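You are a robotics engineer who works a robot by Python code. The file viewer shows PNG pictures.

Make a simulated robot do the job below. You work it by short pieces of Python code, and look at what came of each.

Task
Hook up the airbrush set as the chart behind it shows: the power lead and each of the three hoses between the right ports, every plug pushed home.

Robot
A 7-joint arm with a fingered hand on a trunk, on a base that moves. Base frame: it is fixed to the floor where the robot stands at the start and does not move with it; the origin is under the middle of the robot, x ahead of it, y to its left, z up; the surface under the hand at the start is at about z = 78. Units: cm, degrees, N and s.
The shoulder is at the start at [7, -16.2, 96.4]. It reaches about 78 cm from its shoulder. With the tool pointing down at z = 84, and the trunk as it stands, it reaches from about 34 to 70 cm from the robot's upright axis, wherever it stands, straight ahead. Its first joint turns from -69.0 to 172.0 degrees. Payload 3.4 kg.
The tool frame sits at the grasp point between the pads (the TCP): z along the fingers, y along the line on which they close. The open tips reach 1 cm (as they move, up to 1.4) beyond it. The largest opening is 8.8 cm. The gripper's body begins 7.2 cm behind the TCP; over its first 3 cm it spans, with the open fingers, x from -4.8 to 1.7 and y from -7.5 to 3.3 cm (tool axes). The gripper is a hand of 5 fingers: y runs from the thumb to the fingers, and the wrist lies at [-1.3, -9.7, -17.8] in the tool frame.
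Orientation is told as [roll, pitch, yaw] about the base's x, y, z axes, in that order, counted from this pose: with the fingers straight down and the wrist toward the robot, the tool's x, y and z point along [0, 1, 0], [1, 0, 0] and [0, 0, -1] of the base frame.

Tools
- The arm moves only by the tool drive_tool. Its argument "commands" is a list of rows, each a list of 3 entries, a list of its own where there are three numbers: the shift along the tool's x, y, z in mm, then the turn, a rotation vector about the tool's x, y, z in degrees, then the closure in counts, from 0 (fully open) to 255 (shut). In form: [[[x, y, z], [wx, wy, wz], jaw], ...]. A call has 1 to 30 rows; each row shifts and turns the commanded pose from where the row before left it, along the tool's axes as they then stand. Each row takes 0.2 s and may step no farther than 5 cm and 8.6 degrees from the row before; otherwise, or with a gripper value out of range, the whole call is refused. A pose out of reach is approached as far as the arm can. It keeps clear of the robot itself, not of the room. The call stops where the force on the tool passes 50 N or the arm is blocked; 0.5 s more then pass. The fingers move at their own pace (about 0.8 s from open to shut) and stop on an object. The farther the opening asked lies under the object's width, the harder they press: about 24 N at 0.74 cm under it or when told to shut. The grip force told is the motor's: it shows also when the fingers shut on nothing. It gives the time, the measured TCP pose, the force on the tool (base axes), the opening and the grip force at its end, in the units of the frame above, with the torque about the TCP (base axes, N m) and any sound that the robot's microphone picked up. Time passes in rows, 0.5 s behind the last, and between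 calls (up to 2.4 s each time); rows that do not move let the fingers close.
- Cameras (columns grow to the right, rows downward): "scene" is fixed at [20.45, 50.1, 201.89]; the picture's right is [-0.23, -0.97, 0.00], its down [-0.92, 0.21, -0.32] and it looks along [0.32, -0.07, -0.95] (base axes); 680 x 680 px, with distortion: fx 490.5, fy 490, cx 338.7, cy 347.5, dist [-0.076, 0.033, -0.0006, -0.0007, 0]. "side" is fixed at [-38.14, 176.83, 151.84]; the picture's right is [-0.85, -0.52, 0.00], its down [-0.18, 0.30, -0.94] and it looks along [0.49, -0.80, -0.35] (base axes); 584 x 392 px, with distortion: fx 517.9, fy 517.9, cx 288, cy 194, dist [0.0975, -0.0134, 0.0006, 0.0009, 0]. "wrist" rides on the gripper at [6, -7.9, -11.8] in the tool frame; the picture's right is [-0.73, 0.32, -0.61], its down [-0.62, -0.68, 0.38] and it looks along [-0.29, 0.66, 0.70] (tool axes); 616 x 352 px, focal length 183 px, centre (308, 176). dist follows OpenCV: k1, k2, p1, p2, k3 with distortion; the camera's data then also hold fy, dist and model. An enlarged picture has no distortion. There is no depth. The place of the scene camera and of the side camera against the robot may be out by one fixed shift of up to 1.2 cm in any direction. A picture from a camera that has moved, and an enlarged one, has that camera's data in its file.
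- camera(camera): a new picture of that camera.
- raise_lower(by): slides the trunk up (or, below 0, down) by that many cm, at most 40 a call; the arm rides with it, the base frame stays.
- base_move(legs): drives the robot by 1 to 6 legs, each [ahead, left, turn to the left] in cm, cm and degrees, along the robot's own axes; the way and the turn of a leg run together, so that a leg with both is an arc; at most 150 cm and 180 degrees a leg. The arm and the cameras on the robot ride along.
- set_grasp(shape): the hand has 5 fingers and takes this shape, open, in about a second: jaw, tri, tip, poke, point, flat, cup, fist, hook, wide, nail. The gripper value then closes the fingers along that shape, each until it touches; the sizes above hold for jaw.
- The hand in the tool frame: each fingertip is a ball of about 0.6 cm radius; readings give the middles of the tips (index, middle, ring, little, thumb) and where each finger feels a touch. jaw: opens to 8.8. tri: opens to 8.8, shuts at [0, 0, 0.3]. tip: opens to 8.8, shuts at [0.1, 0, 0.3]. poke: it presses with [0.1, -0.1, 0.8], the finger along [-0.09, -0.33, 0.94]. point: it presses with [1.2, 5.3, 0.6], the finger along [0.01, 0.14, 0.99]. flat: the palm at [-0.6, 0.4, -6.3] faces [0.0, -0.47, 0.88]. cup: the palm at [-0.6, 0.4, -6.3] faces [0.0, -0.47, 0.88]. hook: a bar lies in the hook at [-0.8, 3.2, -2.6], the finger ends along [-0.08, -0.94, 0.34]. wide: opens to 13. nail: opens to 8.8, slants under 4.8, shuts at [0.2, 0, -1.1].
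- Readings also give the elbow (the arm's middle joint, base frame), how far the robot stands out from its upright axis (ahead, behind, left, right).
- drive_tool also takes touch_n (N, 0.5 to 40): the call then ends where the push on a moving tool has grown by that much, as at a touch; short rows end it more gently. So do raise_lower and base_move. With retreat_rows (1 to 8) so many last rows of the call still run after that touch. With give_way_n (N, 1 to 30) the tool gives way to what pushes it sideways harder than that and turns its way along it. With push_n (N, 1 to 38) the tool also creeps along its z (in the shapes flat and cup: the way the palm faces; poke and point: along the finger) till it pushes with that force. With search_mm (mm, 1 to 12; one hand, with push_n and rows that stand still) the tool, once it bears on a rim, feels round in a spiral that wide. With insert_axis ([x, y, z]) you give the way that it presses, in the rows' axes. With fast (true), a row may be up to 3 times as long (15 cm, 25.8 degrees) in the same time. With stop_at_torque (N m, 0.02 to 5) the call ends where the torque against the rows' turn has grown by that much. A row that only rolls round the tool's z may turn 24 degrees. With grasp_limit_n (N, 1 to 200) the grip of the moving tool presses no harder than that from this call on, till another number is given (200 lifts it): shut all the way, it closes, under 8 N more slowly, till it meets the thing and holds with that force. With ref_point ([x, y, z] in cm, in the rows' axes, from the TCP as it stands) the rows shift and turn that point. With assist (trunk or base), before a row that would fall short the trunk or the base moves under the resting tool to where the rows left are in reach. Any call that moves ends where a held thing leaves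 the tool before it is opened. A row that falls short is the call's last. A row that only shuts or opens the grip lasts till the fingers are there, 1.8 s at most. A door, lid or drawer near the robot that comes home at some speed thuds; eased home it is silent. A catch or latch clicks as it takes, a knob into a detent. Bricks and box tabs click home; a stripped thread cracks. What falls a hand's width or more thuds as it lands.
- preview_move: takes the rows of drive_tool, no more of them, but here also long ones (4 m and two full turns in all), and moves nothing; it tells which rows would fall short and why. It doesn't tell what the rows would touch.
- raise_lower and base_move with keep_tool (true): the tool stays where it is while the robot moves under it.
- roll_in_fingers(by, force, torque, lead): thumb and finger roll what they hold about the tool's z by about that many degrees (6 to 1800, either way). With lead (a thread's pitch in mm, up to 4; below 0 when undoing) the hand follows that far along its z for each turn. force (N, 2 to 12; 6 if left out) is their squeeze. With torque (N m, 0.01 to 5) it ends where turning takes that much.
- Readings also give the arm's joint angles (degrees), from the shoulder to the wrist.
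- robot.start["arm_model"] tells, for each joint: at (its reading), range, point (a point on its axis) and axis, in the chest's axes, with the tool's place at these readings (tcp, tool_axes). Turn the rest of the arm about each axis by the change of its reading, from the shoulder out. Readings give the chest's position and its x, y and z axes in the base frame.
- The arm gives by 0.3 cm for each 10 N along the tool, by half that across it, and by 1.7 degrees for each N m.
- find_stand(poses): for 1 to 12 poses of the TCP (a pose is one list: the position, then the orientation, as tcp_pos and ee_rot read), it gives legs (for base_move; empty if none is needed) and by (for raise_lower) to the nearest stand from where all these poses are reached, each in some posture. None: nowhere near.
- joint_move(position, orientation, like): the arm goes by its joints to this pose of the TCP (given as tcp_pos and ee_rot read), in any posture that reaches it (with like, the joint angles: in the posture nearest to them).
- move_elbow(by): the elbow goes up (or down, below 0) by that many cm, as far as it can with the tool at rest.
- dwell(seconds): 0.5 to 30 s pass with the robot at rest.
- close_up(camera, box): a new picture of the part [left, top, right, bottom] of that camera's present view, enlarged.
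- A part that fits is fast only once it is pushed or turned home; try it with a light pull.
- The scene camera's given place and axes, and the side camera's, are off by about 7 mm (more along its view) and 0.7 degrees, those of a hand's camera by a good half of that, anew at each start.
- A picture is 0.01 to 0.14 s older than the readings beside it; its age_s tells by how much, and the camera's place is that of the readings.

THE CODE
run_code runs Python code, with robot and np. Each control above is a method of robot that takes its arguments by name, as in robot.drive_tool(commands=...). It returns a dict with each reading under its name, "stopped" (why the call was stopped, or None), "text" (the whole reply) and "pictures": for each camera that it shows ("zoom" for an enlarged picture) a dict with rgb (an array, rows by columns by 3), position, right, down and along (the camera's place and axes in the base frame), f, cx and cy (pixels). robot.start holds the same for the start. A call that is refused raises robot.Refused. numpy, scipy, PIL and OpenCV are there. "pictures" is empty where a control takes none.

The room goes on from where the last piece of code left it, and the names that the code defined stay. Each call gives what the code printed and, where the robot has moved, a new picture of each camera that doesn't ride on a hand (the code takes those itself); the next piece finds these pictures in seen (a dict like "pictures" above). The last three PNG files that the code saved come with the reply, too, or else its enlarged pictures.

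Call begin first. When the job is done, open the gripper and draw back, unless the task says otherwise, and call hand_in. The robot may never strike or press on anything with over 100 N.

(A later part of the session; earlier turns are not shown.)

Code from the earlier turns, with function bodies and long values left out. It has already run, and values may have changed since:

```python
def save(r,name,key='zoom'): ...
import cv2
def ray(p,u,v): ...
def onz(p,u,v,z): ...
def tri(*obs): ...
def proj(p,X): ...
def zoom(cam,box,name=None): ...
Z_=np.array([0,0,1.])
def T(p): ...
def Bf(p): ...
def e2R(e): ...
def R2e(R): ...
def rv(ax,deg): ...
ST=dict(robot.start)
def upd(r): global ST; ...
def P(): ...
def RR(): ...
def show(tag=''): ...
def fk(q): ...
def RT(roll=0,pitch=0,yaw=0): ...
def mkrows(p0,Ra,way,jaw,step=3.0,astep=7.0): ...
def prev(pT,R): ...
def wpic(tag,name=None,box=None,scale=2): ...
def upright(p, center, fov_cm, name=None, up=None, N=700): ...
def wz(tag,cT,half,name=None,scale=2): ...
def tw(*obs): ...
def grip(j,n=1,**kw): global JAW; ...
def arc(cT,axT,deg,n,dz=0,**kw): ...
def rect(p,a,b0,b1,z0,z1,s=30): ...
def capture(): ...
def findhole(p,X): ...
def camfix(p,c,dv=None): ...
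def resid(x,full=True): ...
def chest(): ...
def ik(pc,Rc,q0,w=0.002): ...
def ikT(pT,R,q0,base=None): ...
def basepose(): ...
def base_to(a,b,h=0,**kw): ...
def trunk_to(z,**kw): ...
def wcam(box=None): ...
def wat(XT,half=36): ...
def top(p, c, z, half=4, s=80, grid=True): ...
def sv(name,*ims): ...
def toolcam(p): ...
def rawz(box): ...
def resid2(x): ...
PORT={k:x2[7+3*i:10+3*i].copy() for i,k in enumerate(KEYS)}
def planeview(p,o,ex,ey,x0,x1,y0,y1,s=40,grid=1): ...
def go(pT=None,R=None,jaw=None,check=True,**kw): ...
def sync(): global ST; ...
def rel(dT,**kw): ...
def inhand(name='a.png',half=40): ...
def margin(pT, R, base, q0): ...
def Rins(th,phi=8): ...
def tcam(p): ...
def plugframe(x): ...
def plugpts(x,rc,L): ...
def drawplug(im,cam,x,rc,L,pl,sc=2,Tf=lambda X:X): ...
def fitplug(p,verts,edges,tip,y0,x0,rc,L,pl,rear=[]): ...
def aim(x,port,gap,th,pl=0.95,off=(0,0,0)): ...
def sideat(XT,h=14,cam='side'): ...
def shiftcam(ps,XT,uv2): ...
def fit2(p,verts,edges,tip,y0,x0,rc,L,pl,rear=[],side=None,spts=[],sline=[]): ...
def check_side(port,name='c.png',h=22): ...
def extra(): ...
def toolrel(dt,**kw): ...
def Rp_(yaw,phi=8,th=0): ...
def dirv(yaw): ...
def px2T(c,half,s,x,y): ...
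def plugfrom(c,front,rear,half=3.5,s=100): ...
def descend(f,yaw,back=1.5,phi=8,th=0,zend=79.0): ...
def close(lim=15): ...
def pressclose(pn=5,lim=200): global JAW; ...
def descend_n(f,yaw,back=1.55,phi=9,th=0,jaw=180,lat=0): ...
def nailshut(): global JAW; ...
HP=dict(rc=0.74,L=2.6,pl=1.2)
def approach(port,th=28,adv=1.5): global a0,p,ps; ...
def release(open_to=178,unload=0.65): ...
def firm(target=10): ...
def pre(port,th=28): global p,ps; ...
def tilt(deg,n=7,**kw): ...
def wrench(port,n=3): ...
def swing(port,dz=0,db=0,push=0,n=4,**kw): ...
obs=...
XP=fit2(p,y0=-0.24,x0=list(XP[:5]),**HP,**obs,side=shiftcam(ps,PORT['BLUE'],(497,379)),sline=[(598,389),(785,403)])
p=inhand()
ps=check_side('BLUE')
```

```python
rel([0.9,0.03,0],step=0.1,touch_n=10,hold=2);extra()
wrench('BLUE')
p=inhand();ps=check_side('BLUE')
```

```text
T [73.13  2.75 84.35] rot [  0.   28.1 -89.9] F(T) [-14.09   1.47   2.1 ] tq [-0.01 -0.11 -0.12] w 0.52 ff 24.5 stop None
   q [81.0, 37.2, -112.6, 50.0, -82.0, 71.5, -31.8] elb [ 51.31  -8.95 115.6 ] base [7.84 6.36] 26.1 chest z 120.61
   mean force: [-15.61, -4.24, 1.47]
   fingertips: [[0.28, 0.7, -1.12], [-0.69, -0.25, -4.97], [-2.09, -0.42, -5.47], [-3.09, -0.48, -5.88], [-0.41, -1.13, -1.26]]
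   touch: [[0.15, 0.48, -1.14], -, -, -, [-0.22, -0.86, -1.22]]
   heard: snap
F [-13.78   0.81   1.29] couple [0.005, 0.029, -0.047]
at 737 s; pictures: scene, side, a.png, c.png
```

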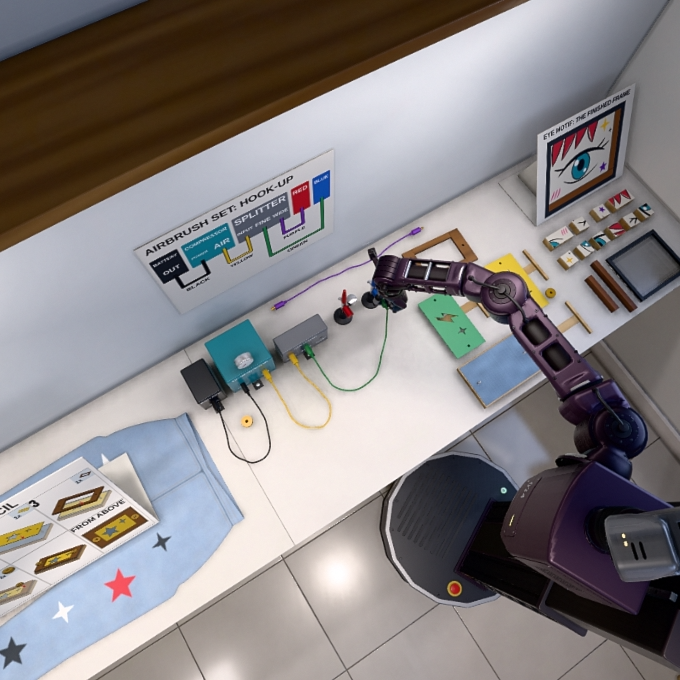

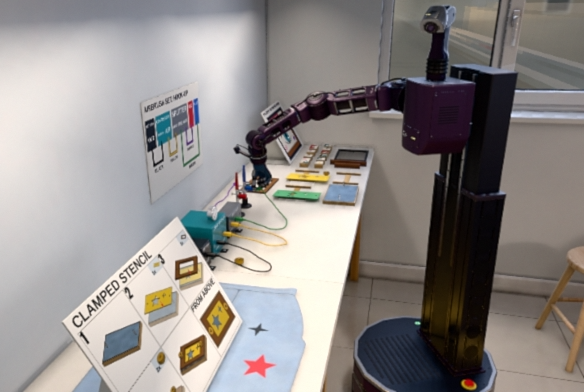

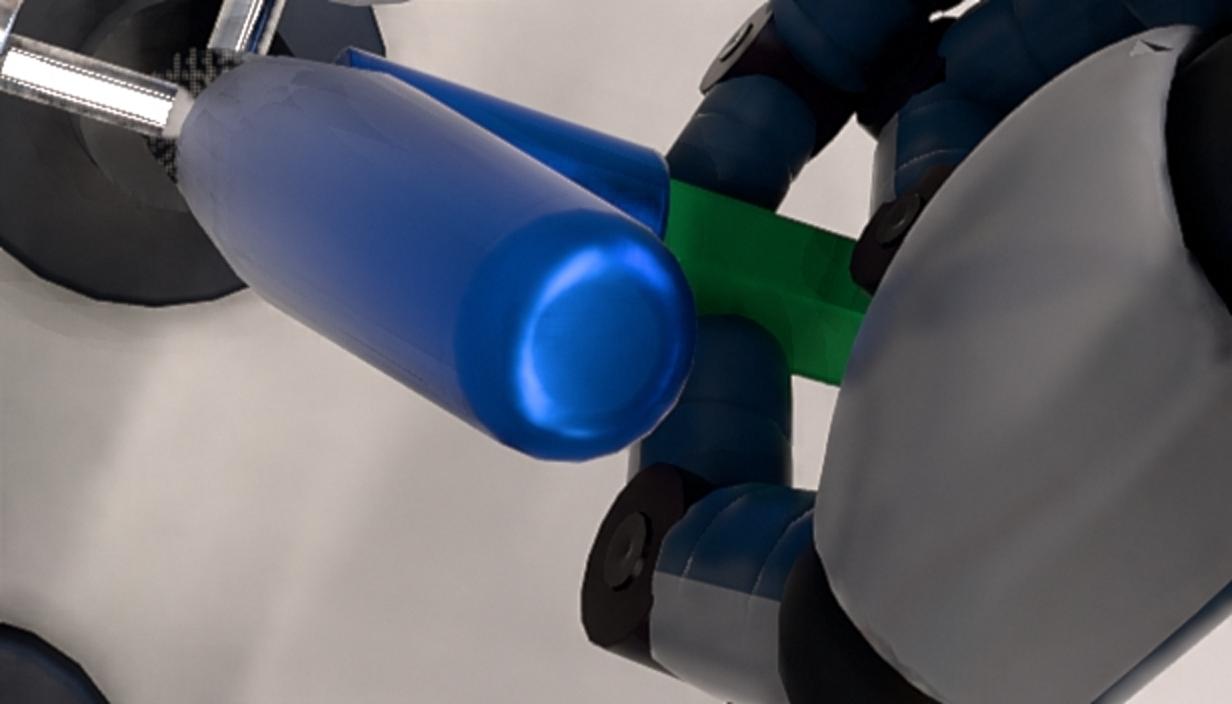

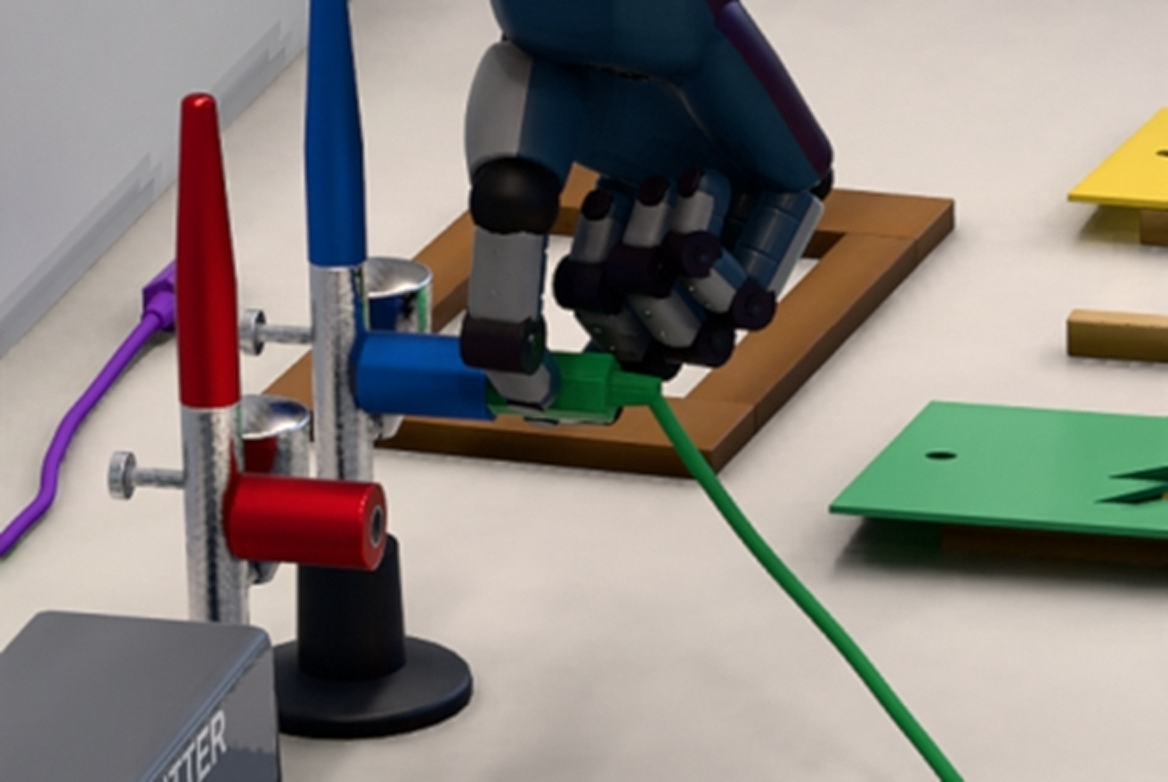

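```python
release(open_to=180,unload=0.8)
ps=check_side('BLUE')
pz=zoom('scene',[260,200,440,380],'a.png')
```

```text
T [72.76  2.82 84.33] rot [  0.   28.2 -89.6] F(T) [-0.41  0.35 -0.9 ] tq [-0.03 -0.01  0.07] w 0.49 ff 24.1 stop None
   q [81.7, 38.7, -113.0, 53.7, -82.9, 71.0, -29.7] elb [ 51.14  -9.36 115.89] base [7.85 6.36] 26.1 chest z 120.62
 T [72.71  2.74 84.45] rot [  0.1  28.2 -89.8] F(T) [0.1  0.28 1.1 ] tq [-0.   -0.01 -0.02] w 1.79 ff 0.0 stop None
   q [81.8, 38.7, -112.9, 53.7, -82.9, 71.2, -29.7] elb [ 51.14  -9.36 115.89] base [7.85 6.37] 26.1 chest z 120.63
   mean force: [-0.22, 0.21, -0.01]
   fingertips: [[0.11, 1.54, -1.01], [-0.72, -0.33, -4.03], [-2.09, -0.55, -4.78], [-2.89, -0.73, -5.33], [0.19, -1.63, -1.07]]
   touch: [-, [-0.91, 0.23, -2.0], -, -, -]
 T [72.71  2.72 84.48] rot [  0.1  28.2 -89.8] F(T) [-0.73 -0.28  1.5 ] tq [0.01 0.02 0.02] w 2.49 ff 0.1 stop None
   q [81.8, 38.7, -112.9, 53.6, -82.8, 71.2, -29.7] elb [ 51.14  -9.36 115.89] base [7.85 6.37] 26.1 chest z 120.63
   mean force: [-0.06, 0.13, 1.05]
   fingertips: [[0.16, 1.91, -1.04], [-0.8, -0.4, -4.01], [-2.02, -0.61, -4.8], [-3.0, -0.68, -5.17], [0.09, -1.99, -1.14]]
   touch: [-, [-0.88, 0.23, -1.96], -, -, -]
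 T [72.33  2.86 84.34] rot [  0.   28.2 -89.8] F(T) [-0.23 -0.66  1.2 ] tq [-0.02 -0.02  0.  ] w 2.49 ff 0.1 stop None
   q [82.1, 39.4, -113.2, 55.9, -83.4, 70.9, -28.1] elb [ 51.23  -9.98 115.93] base [7.85 6.36] 26.1 chest z 120.62
 T [72.02  1.36 87.36] rot [  0.2  28.2 -89.7] F(T) [-0.16  0.16  0.2 ] tq [ 0.02  0.03 -0.01] w 2.5 ff 0.0 stop None
   q [86.4, 44.4, -113.4, 63.0, -84.4, 73.6, -26.5] elb [ 51.17 -12.1  117.88] base [7.85 6.37] 26.1 chest z 120.62
 T [67.77  1.28 92.5 ] rot [  0.2  28.2 -89.8] F(T) [0.54 0.34 0.9 ] tq [ 0.    0.03 -0.01] w 2.5 ff 0.0 stop None
   q [101.3, 50.5, -124.6, 82.9, -81.6, 73.9, -16.2] elb [ 49.94 -15.58 123.06] base [7.85 6.37] 26.1 chest z 120.35
at 746 s; pictures: scene, side, c.png, a.png
```

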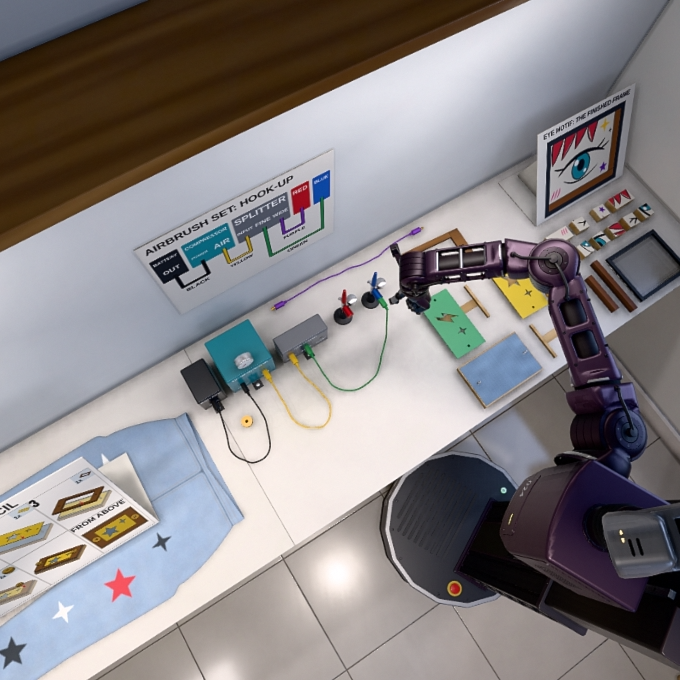

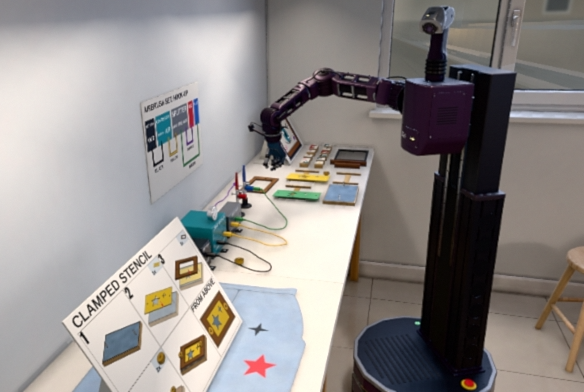

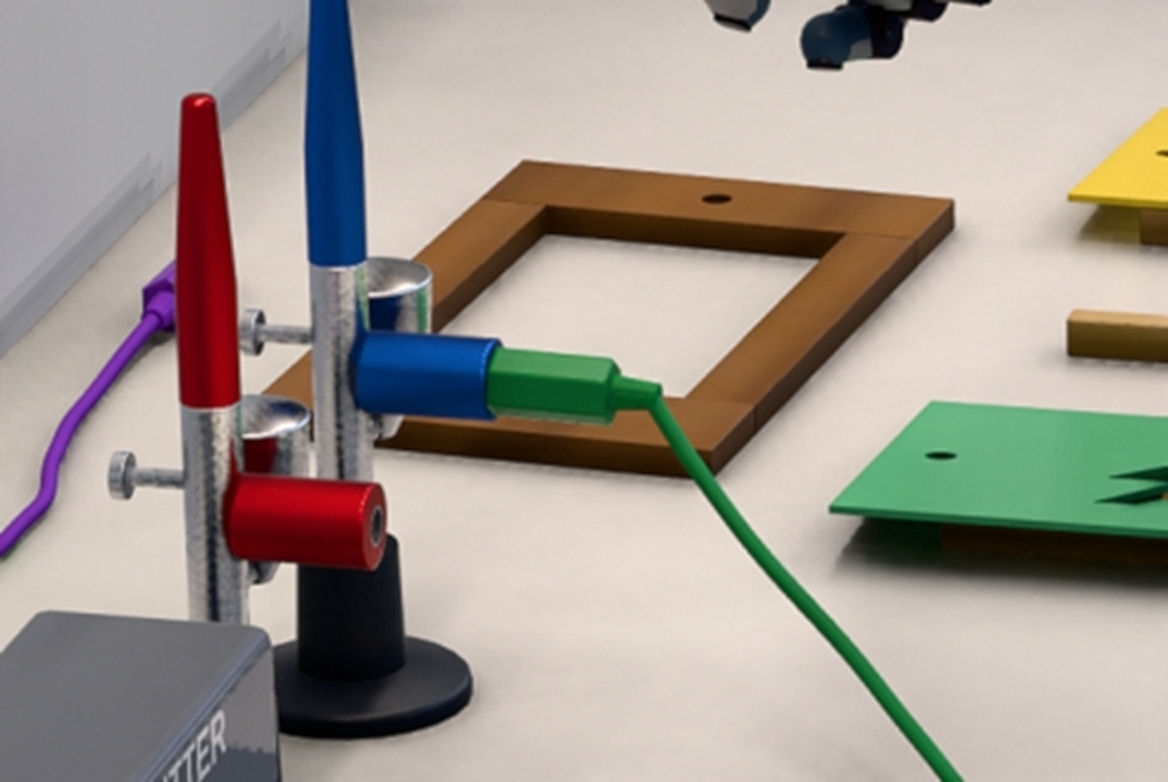

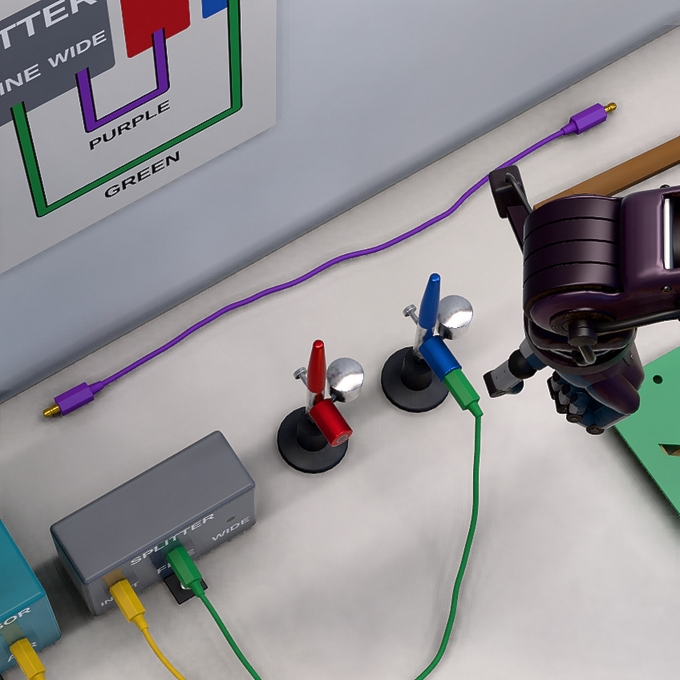

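```python
print(T(onz(pz,58,406,78.7)),T(onz(pz,90,392,78.7)),T(onz(pz,603,110,78.7)),T(onz(pz,574,125,78.7)))
def segd(a,b,X):
    t=np.clip((X-a)@(b-a)/((b-a)@(b-a)),0,1);return np.linalg.norm(a+t*(b-a)-X)
def clear(q,base):
    c=Bf([base[0],base[1],base[3]]);C=rv(Z_,19+base[2]);pts=[T(c+C@x) for x in fk(q)[2]]
    return np.round(pts[3]),np.round(pts[5]),[round(segd(pts[3],pts[5],np.array(X)),1) for X in ([77.3,11.3,94.5],[77.3,2.3,94.5])]
q=np.array([83,32,-118,71,-119,25,-100.])
for b in [(18,20,15,120),(18,20,15,126),(15,25,20,122),(12,28,25,122),(18,20,25,124),(20,15,15,124)]:
    for yaw,pT in ((-10,[85.4,20,78.7]),(-10,[85.5,22,77.6])):
        qq,e,m=margin(np.array(pT),Rp_(yaw,9,0),b,q);print(b,np.round(qq),e,m,clear(qq,b))
```

```text
[90.54 26.88 78.7 ] [90.26 24.35 78.7 ] [ 89.81 -21.22  78.7 ] [ 89.91 -18.55  78.7 ]
(18, 20, 15, 120) [  71.   25. -108.   54. -134.   39.  -90.] 0.0 30.2 (array([ 58.,   3., 110.]), array([75., 18., 96.]), [np.float64(6.8), np.float64(14.3)])
(18, 20, 15, 120) [  69.   20. -108.   48. -132.   38.  -90.] 0.0 31.8 (array([ 58.,   6., 109.]), array([75., 20., 95.]), [np.float64(8.2), np.float64(15.8)])
(18, 20, 15, 126) [  62.   15. -108.   32. -129.   28.  -97.] 0.0 30.3 (array([ 56.,   8., 111.]), array([75., 18., 96.]), [np.float64(6.9), np.float64(15.3)])
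(18, 20, 15, 126) [  58.    4. -103.   12. -116.   24. -115.] 1.48 9.8 (array([ 54.,  13., 109.]), array([75., 20., 95.]), [np.float64(8.7), np.float64(17.4)])
(15, 25, 20, 122) [  66.   32. -103.   44. -127.   30. -102.] 0.0 37.4 (array([ 55.,   8., 110.]), array([75., 18., 96.]), [np.float64(6.9), np.float64(15.3)])
(15, 25, 20, 122) [  64.   26. -103.   37. -124.   29. -104.] 0.0 35.3 (array([ 55.,  10., 109.]), array([75., 20., 95.]), [np.float64(8.6), np.float64(17.0)])
(12, 28, 25, 122) [  62.   35.  -97.   31. -109.   25. -125.] 0.0 29.0 (array([ 53.,  13., 109.]), array([75., 18., 96.]), [np.float64(6.9), np.float64(15.6)])
(12, 28, 25, 122) [  61.   28.  -95.   20. -102.   24. -134.] 0.03 17.7 (array([ 53.,  16., 108.]), array([75., 20., 95.]), [np.float64(8.7), np.float64(17.5)])
(18, 20, 25, 124) [  65.   36. -107.   56. -141.   35.  -80.] 0.01 23.4 (array([ 59.,   4., 112.]), array([75., 18., 96.]), [np.float64(6.9), np.float64(14.5)])
(18, 20, 25, 124) [  64.   31. -109.   50. -139.   34.  -81.] 0.01 25.3 (array([ 59.,   7., 111.]), array([75., 20., 95.]), [np.float64(8.2), np.float64(16.0)])
(20, 15, 15, 124) [  67.   14. -111.   45. -135.   37.  -84.] 0.01 28.5 (array([ 59.,   3., 111.]), array([75., 18., 96.]), [np.float64(6.8), np.float64(14.4)])
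(20, 15, 15, 124) [  64.    8. -111.   34. -132.   35.  -88.] 0.0 31.1 (array([ 58.,   7., 110.]), array([75., 20., 95.]), [np.float64(8.3), np.float64(16.1)])
at 746 s; pictures: none, as the robot has not moved
```

```python
sync();go([64,1.3,97],step=1.5,touch_n=5)
base_to(8,25,20)
go([66,24,97],Rp_(-50,9,15),step=2,astep=6,touch_n=5)
go([68,24,96],Rp_(-10,6,0),step=2,astep=6,touch_n=5)
upd(robot.set_grasp(shape='point'));JAW=0;extra()
base_to(15,25,20)
trunk_to(122,keep_tool=True)
go([82,24,90],Rp_(-10,6,-4),step=1.5,touch_n=4);sync();extra()
p=wcam();sv('a.png',cv2.resize(p['rgb'],None,fx=1.5,fy=1.5))
c=np.array([88,24.5]);sv('b.png',top(wat(list(c)+[78.6],45),c,78.68,half=5,s=70))
ps=sideat([84,22,90],40);sv('c.png',cv2.resize(ps['rgb'],None,fx=1.5,fy=1.5))
```

```text
T [63.94  1.29 97.02] rot [  0.1  28.2 -89.8] F(T) [ 0.16 -0.16 -0.3 ] tq [ 0.   -0.02 -0.02] w 2.5 ff 0.0 stop None
   q [111.4, 55.0, -127.7, 96.7, -81.1, 77.8, -8.8] elb [ 48.84 -18.25 125.87] base [7.85 6.37] 26.1 chest z 120.51
base T [63.1  14.27 97.02] rot [ -0.1  28.4 -95.8] F(T) [-0.89 -0.12  0.4 ] tq [ 0.01  0.02 -0.04] w 2.5 ff 0.1 stop None
   q [111.3, 54.9, -127.7, 96.6, -81.1, 77.8, -8.9] elb [ 45.92  -3.96 126.12] base [ 7.73 25.19] 20.4 chest z 120.6
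 T [65.89 24.09 96.97] rot [  9.1  15.2 -31. ] F(T) [0.57 0.12 0.3 ] tq [-0.02 -0.    0.02] w 2.5 ff 0.1 stop None
   q [109.5, 39.1, -128.1, 97.0, -101.2, 70.3, -46.3] elb [ 48.85   3.77 127.36] base [ 7.73 25.19] 20.4 chest z 120.42
 T [68.08 23.83 95.83] rot [5.9 0.  9.4] F(T) [ 0.22  0.03 -0.1 ] tq [0.01 0.02 0.03] w 2.5 ff 0.1 stop None
   q [102.6, 46.3, -123.0, 102.7, -128.2, 61.7, -75.6] elb [ 48.42   0.79 124.29] base [ 7.73 25.19] 20.4 chest z 120.93
   fingertips: [[1.14, 5.36, 0.02], [-0.81, -0.59, -4.63], [-2.2, -0.93, -4.94], [-3.05, -0.92, -5.1], [1.49, 2.85, -2.26]]
base T [75.47 23.58 95.82] rot [5.7 0.1 9.1] F(T) [0.04 0.41 0.4 ] tq [-0.02  0.02 -0.02] w 0.0 ff 0.0 stop None
   q [102.6, 46.2, -123.1, 102.7, -128.2, 61.8, -75.4] elb [ 55.54   0.51 124.37] base [15.47 24.66] 20.2 chest z 120.93
trunk T [75.37 23.47 95.82] rot [5.7 0.  9.2] F(T) [-0.19 -0.25 -0.7 ] tq [-0.03  0.01  0.01] w 0.0 ff 0.2 stop None
   q [101.6, 45.6, -123.9, 102.1, -129.4, 60.8, -74.2] elb [ 55.7    0.57 124.81] base [15.48 24.66] 20.1 chest z 121.88
 T [81.96 24.07 90.08] rot [ 5.8 -3.8  9.1] F(T) [0.42 0.6  0.4 ] tq [0.01 0.02 0.02] w 0.0 ff 0.0 stop None
   q [90.6, 37.5, -123.2, 80.2, -134.1, 49.5, -76.0] elb [ 57.21   5.02 120.76] base [15.48 24.66] 20.1 chest z 121.87
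   fingertips: [[1.06, 5.24, 0.01], [-0.76, -0.59, -4.82], [-2.09, -0.77, -5.28], [-3.09, -0.83, -5.64], [1.46, 2.57, -2.11]]
at 765 s; pictures: scene, side, a.png, b.png, c.png
```

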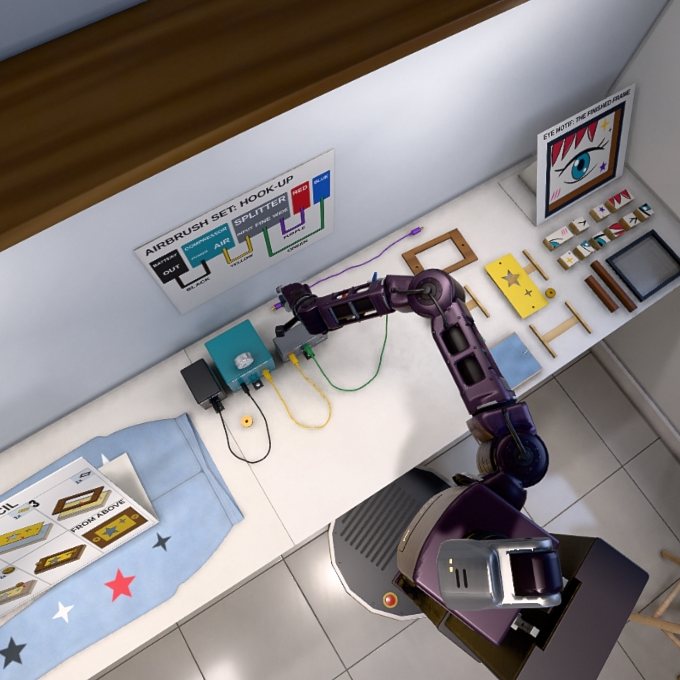

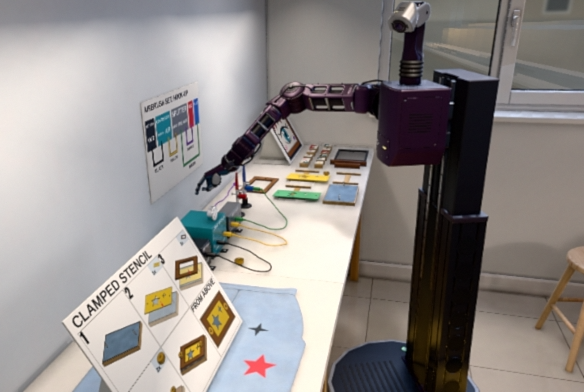

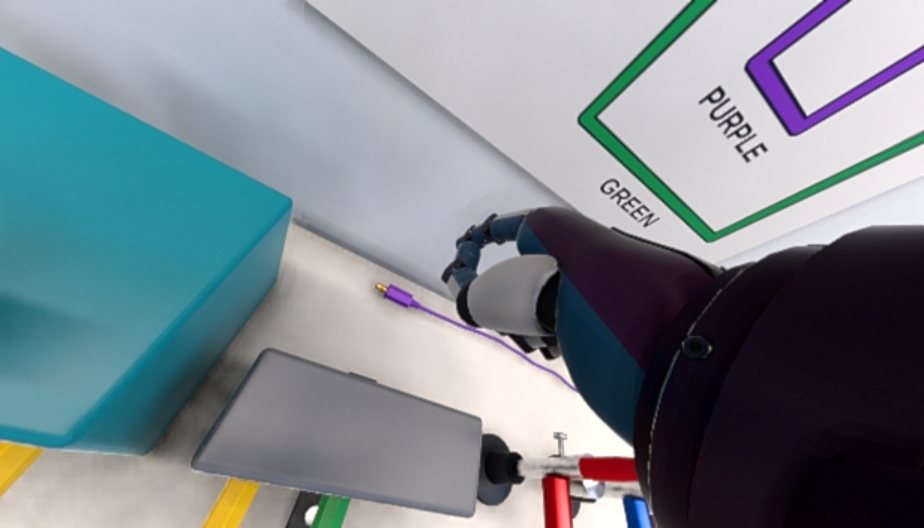

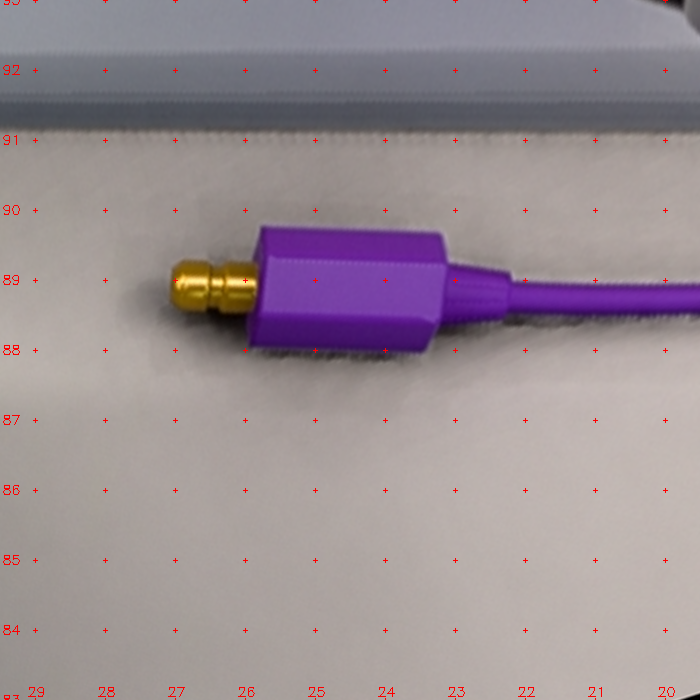

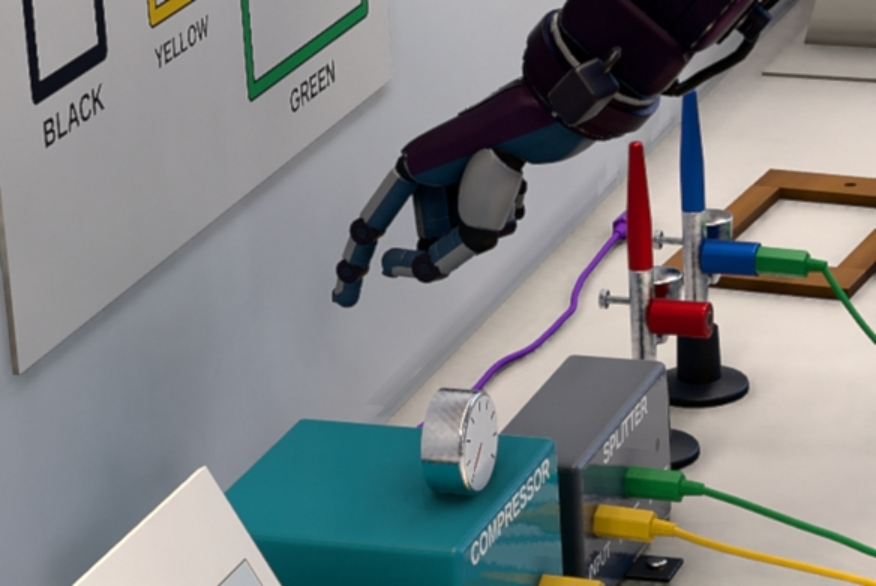

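```python
R=Rp_(-10,6,3);oi=T(R@np.array([1.06,5.24,0.0]))
sync();go(np.array([89.5,23.7,84])-oi,R,step=1,astep=3,touch_n=3)
sync();go(np.array([90.5,23.7,81])-oi,R,step=0.5,touch_n=3);sync()
print('tip',T(P()+RR()@np.array(ST['fingertips'][0])))
sync();go(np.array([90.5,23.7,78.85])-oi,R,step=0.3,touch_n=3);sync();extra()
print('tip',T(P()+RR()@np.array(ST['fingertips'][0])))
c=np.array([88,24.5]);sv('b.png',top(wat(list(c)+[78.6],45),c,78.68,half=5,s=70))
ps=sideat([84,22,88],40);sv('c.png',cv2.resize(ps['rgb'],None,fx=1.5,fy=1.5))
```

```text
T [84.49 23.61 84.3 ] rot [6.2 2.8 8.9] F(T) [0.51 0.56 0.3 ] tq [-0.01 -0.02 -0.03] w 0.0 ff 0.0 stop None
   q [81.6, 30.5, -121.8, 57.3, -116.9, 38.0, -93.9] elb [ 57.53   8.69 116.41] base [15.48 24.66] 20.1 chest z 121.87
 T [85.1  23.53 81.31] rot [5.6 2.9 8.7] F(T) [-0.86 -0.66 -0.2 ] tq [ 0.01 -0.03  0.01] w 0.0 ff 0.1 stop None
   q [76.5, 26.6, -120.9, 47.4, -113.8, 34.5, -98.6] elb [ 56.74  10.53 113.67] base [15.48 24.66] 20.1 chest z 121.87
tip [90.36 23.58 81.07]
 T [85.18 23.67 78.96] rot [5.6 2.9 8.7] F(T) [-0.19  0.07  0.4 ] tq [-0.01  0.01  0.01] w 0.0 ff 0.1 stop None
   q [72.0, 22.9, -119.6, 38.6, -110.3, 31.7, -103.6] elb [ 56.27  12.58 111.53] base [15.48 24.66] 20.1 chest z 121.87
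   fingertips: [[1.06, 5.24, 0.01], [-0.76, -0.59, -4.82], [-2.09, -0.77, -5.28], [-3.09, -0.83, -5.64], [1.46, 2.57, -2.11]]
tip [90.71 23.7  78.73]
at 773 s; pictures: scene, side, b.png, c.png
```

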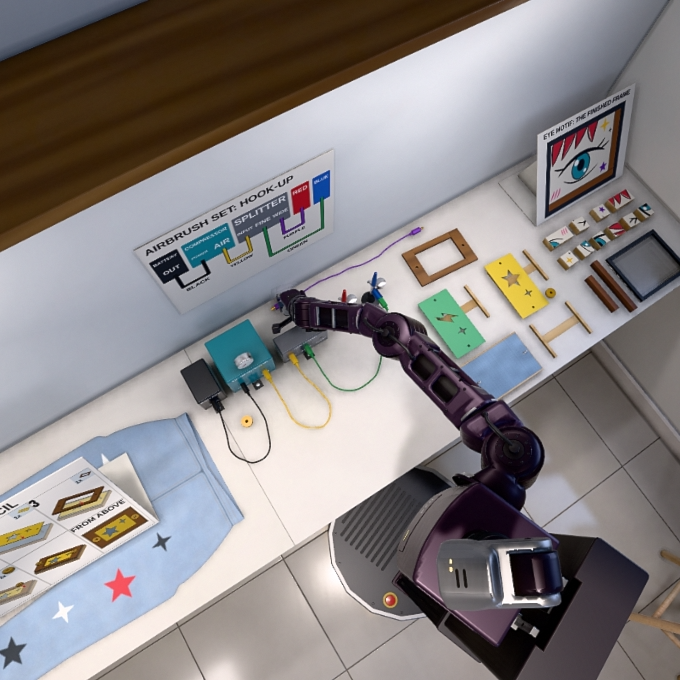

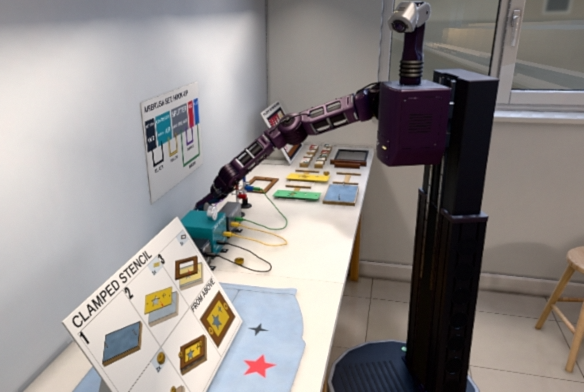

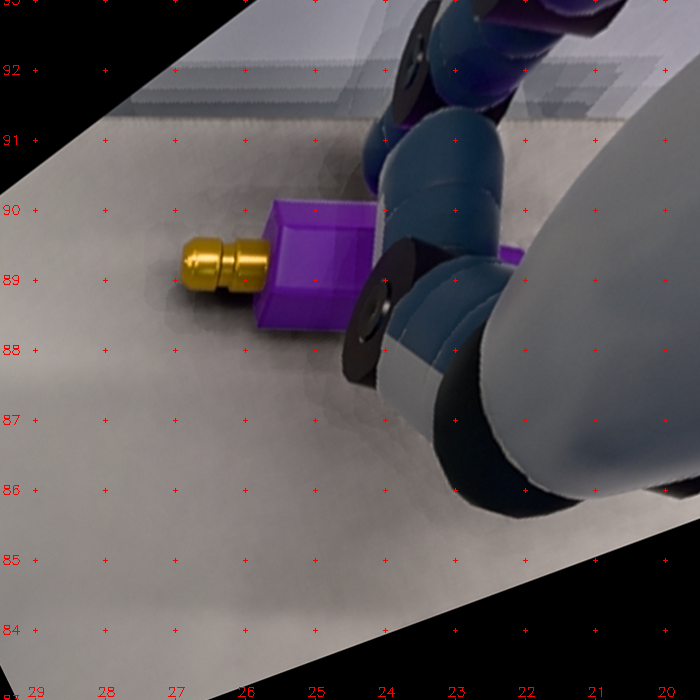

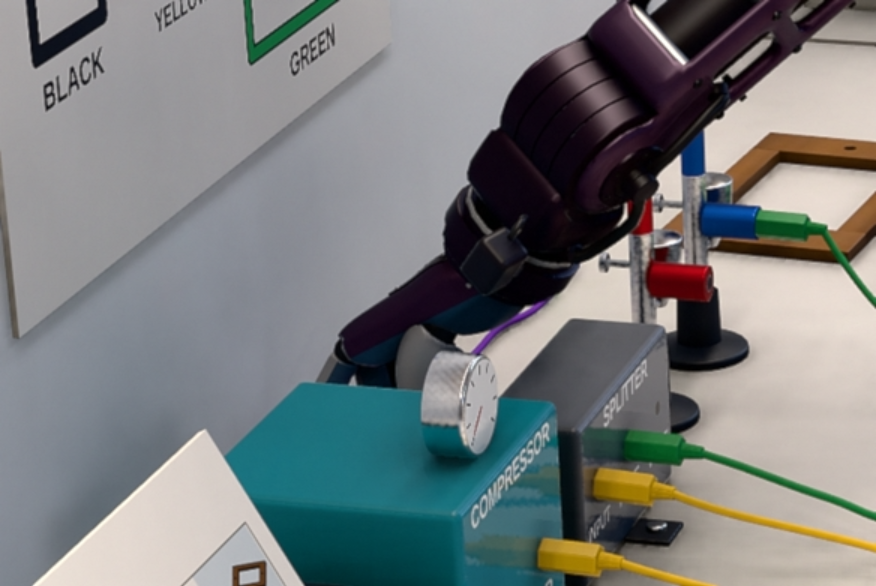

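```python
rel([-1.8,0,0],step=0.2,touch_n=3)
sync();sv('a.png',top(wat(list(c)+[78.6],45),c,78.68,half=5,s=70))
rel([-1.7,0,0],step=0.2,touch_n=3);sync();extra()
print('tip',T(P()+RR()@np.array(ST['fingertips'][0])))
sv('b.png',top(wat([86,24.5,78.6],45),c,78.68,half=5,s=70))
ps=sideat([84,22,88],40);sv('c.png',cv2.resize(ps['rgb'],None,fx=1.5,fy=1.5))
```

```text
T [83.41 23.65 78.99] rot [5.7 2.8 8.9] F(T) [ 0.49  1.1  -0.3 ] tq [-0.01 -0.04 -0.03] w 0.0 ff 0.0 stop None
   q [74.4, 26.5, -122.0, 49.6, -119.6, 33.7, -91.4] elb [ 56.87  10.35 112.62] base [15.48 24.66] 20.1 chest z 121.87
 T [81.71 23.76 78.92] rot [5.7 2.8 8.9] F(T) [-0.43  0.89 -0.1 ] tq [-0.01 -0.03  0.02] w 0.0 ff 0.0 stop None
   q [75.6, 29.1, -122.6, 57.8, -126.6, 36.4, -83.3] elb [ 56.62   9.1  113.18] base [15.48 24.66] 20.1 chest z 121.87
   fingertips: [[1.06, 5.24, 0.01], [-0.76, -0.59, -4.82], [-2.09, -0.77, -5.28], [-3.09, -0.83, -5.64], [1.46, 2.57, -2.11]]
tip [87.08 23.85 78.8 ]
at 777 s; pictures: scene, side, a.png, b.png, c.png
```

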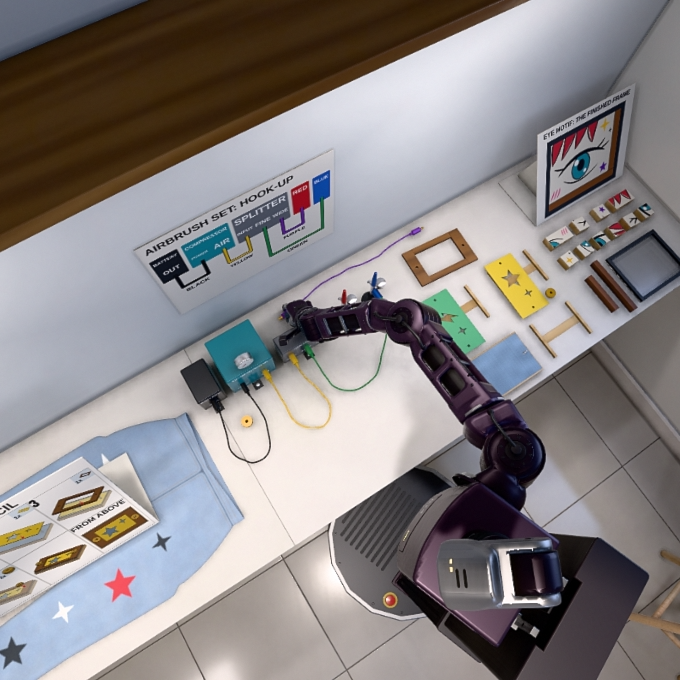

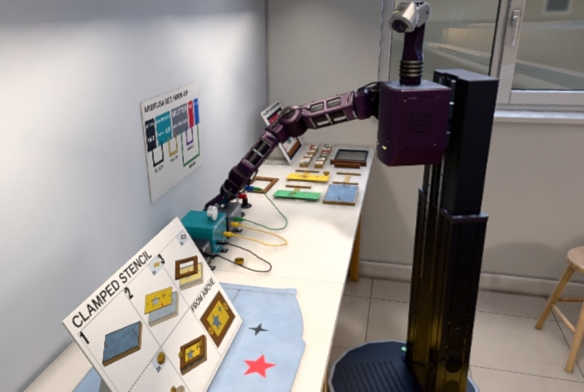

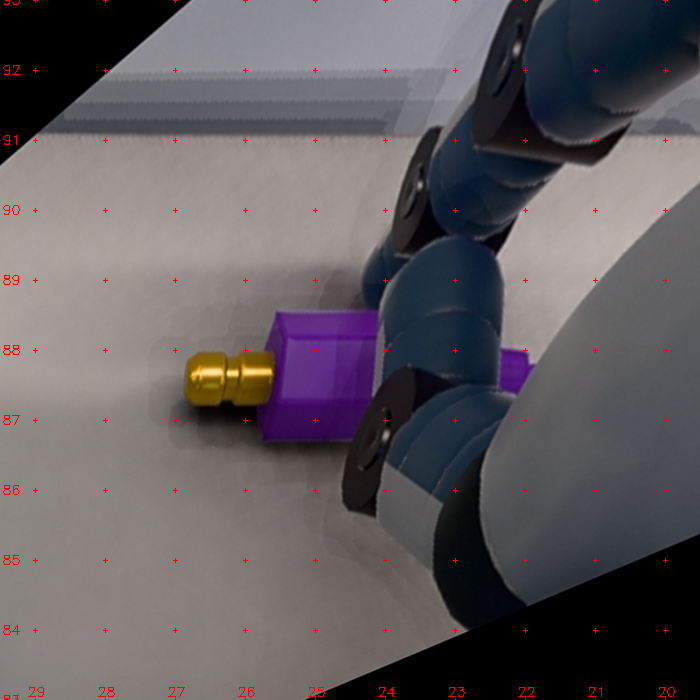

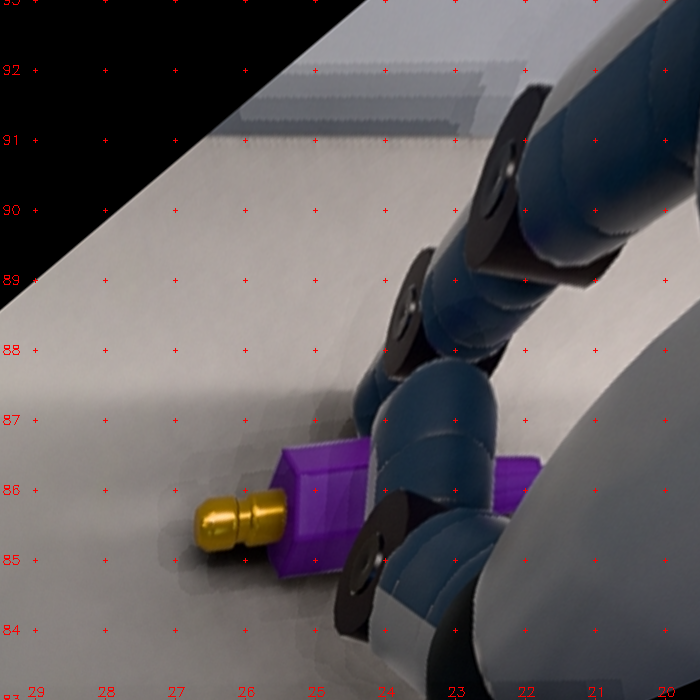

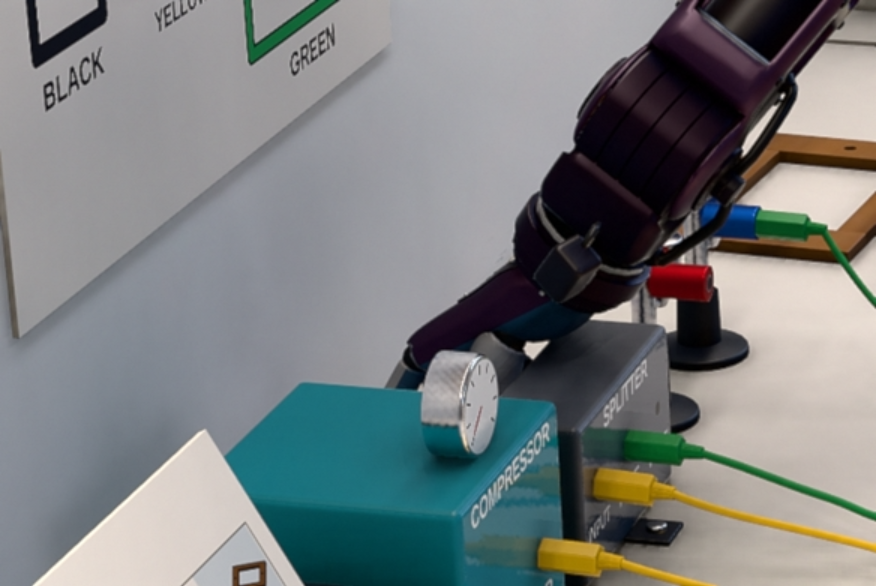

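```python
rel([0.5,0,0],step=0.25)
rel([0.5,0,4],step=0.8,touch_n=3)
go([82.5,24,93],Rp_(0,9,0),step=1.5,astep=4,touch_n=4)
upd(robot.set_grasp(shape='nail'));grip(180,2)
go([85.5,22,83],Rp_(3,9,0),step=1,astep=4,touch_n=3);sync()
c=np.array([85.8,24.3]);sv('b.png',top(wat(list(c)+[78.6],40),c,78.68,half=3.5,s=100))
p=wcam();sv('a.png',cv2.resize(p['rgb'],None,fx=1.5,fy=1.5))
ps=sideat([84,22,88],40);sv('c.png',cv2.resize(ps['rgb'],None,fx=1.5,fy=1.5))
```

```text
T [82.26 23.66 78.89] rot [5.7 2.9 8.9] F(T) [ 0.47 -0.48  0.  ] tq [-0.02  0.01 -0.01] w 0.0 ff 0.0 stop None
   q [75.4, 28.5, -122.5, 55.7, -124.7, 35.6, -85.4] elb [ 56.83   9.11 113.29] base [15.48 24.66] 20.1 chest z 121.87
 T [82.62 23.66 82.75] rot [5.8 2.7 8.8] F(T) [0.13 0.38 0.3 ] tq [ 0.01 -0.01 -0.02] w 0.0 ff 0.1 stop None
   q [80.7, 31.2, -123.1, 61.7, -122.9, 38.7, -86.5] elb [ 57.36   8.2  115.96] base [15.48 24.66] 20.1 chest z 122.28
 T [82.77 24.02 93.21] rot [ 8.9  0.1 19.2] F(T) [ 0.    0.32 -0.6 ] tq [ 0.01 -0.    0.01] w 0.0 ff 0.0 stop None
   q [94.0, 41.5, -121.8, 78.0, -120.1, 39.2, -97.4] elb [ 56.79   2.99 122.45] base [15.48 24.66] 20.1 chest z 122.28
 T [82.76 24.03 93.17] rot [ 8.9  0.2 19.2] F(T) [-0.38 -0.19 -0.8 ] tq [ 0.02 -0.01 -0.01] w 2.62 ff 0.1 stop None
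   q [93.9, 41.5, -121.8, 78.0, -120.1, 39.2, -97.4] elb [ 56.79   2.99 122.45] base [15.48 24.66] 20.1 chest z 122.28
   mean force: [0.04, 0.16, 0.1]
   fingertips: [[0.14, 1.85, -1.06], [-0.79, -0.25, -3.99], [-2.07, -0.57, -4.5], [-3.12, -0.63, -5.16], [0.05, -1.84, -1.18]]
 T [85.42 22.15 83.15] rot [ 9.4  0.2 21.7] F(T) [-0.09  0.98  0.5 ] tq [-0.02 -0.   -0.03] w 2.62 ff 0.1 stop None
   q [78.8, 33.9, -122.0, 53.6, -110.7, 22.4, -111.7] elb [ 56.84   6.77 115.1 ] base [15.48 24.66] 20.1 chest z 121.96
at 793 s; pictures: scene, side, b.png, a.png, c.png
```

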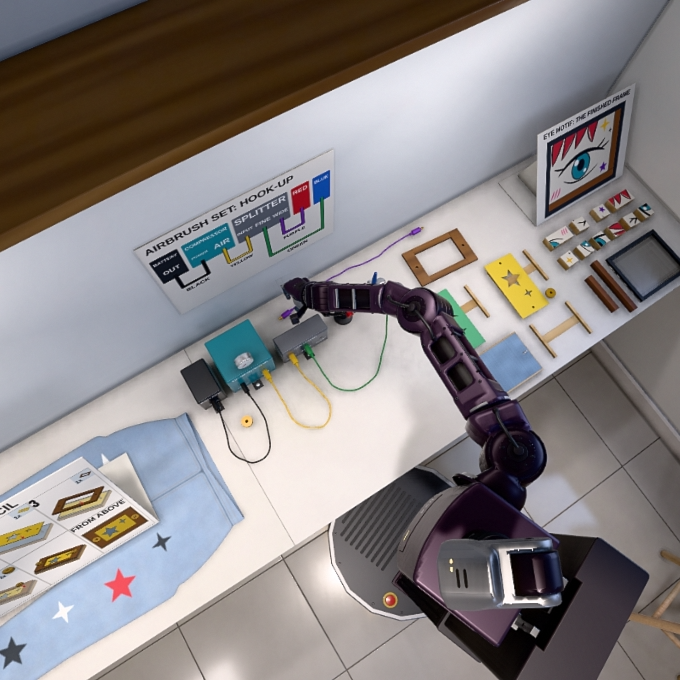

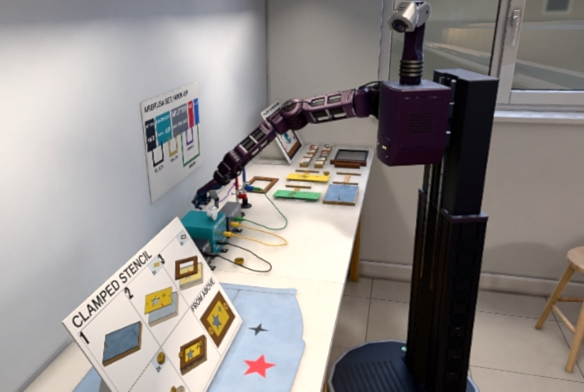

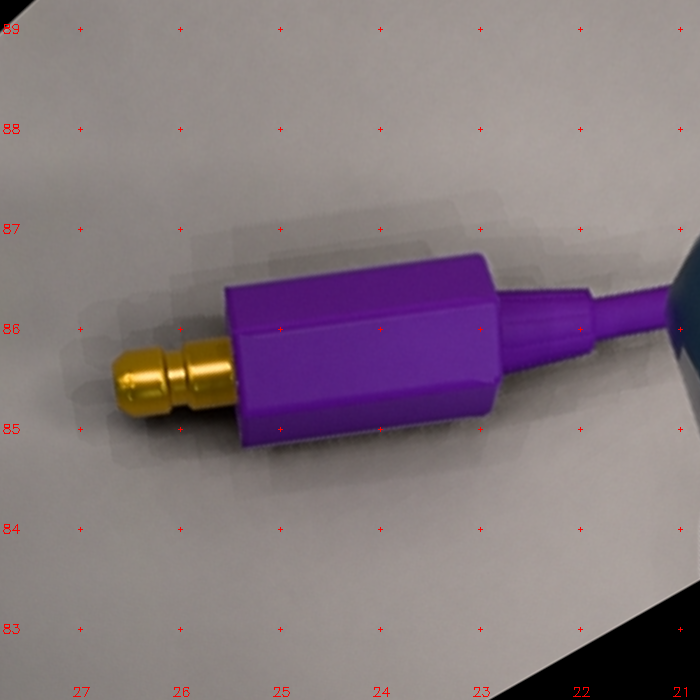

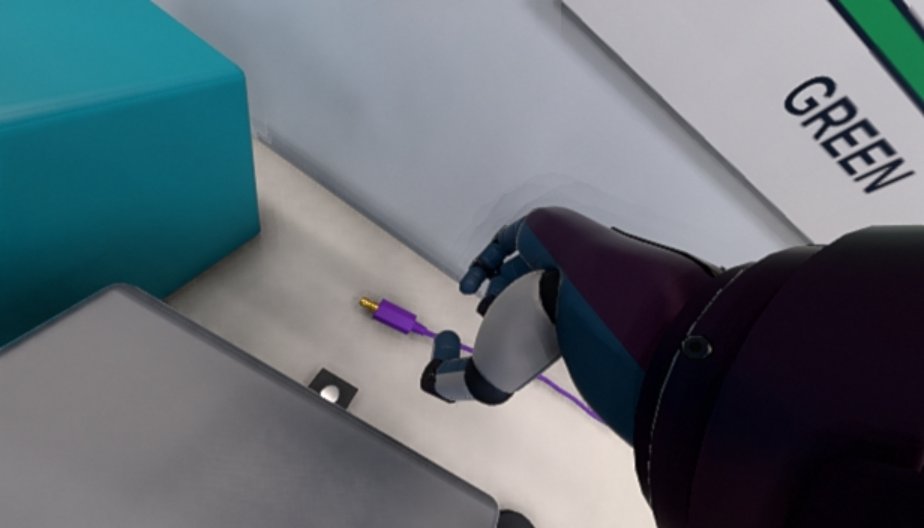

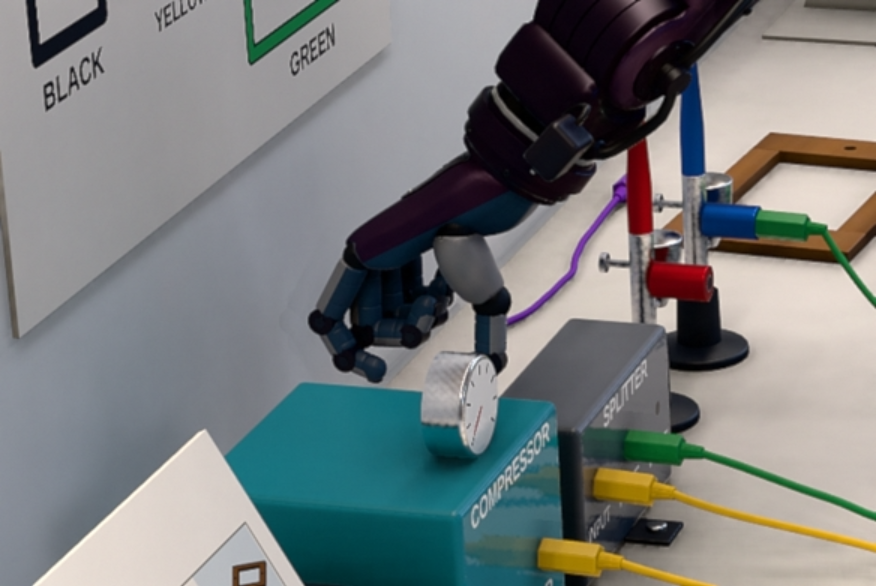

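```python
f,yaw=plugfrom(c,(234,367),(490,335))
R=Rp_(4,9,0);o=T(R@np.array([0.2,0,-1.05]));g=np.array([f[0],f[1],0])-1.55*dirv(yaw)
sync();go(g-o+[0,0,82],R,jaw=180,step=0.8,astep=3,touch_n=3)
sync();go(g-o+[0,0,79.3],R,step=0.3,touch_n=3)
sync();go(g-o+[0,0,78.85],R,step=0.1,touch_n=3,check=False);sync();extra()
sv('b.png',top(wat(g+[0,0,78.6],40),g,78.63,half=3.5,s=100))
zoom('scene',[270,270,380,380],'a.png');
```

```text
front [85.63 25.46] yaw 7.125016348901951 len 2.579922479455539
 T [85.74 23.95 80.8 ] rot [ 9.2  0.  22.9] F(T) [ 0.38  0.19 -0.4 ] tq [0.01 0.01 0.01] w 2.62 ff 0.1 stop None
   q [74.5, 28.3, -120.7, 44.3, -104.2, 20.3, -119.1] elb [ 56.7    9.71 112.86] base [15.48 24.66] 20.1 chest z 121.96
 T [85.92 23.91 78.19] rot [ 8.6  0.  23.5] F(T) [-0.16  0.16  0.7 ] tq [-0.03 -0.01 -0.07] w 2.62 ff 0.1 stop None
   q [68.1, 23.6, -115.5, 31.9, -92.7, 19.0, -135.9] elb [ 55.48  11.94 109.94] base [15.48 24.66] 20.1 chest z 121.96
 T [85.77 23.75 77.66] rot [ 8.6 -0.1 22.9] F(T) [ 0.25 -0.51 -0.2 ] tq [ 0.    0.   -0.01] w 2.62 ff 0.1 stop None
   q [67.8, 23.3, -116.5, 32.0, -94.0, 18.5, -133.2] elb [ 55.73  11.74 109.46] base [15.48 24.66] 20.1 chest z 121.96
   fingertips: [[0.14, 1.85, -1.06], [-0.79, -0.25, -3.99], [-2.07, -0.57, -4.5], [-3.12, -0.63, -5.16], [0.05, -1.84, -1.18]]
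at 798 s; pictures: scene, side, b.png, a.png
```

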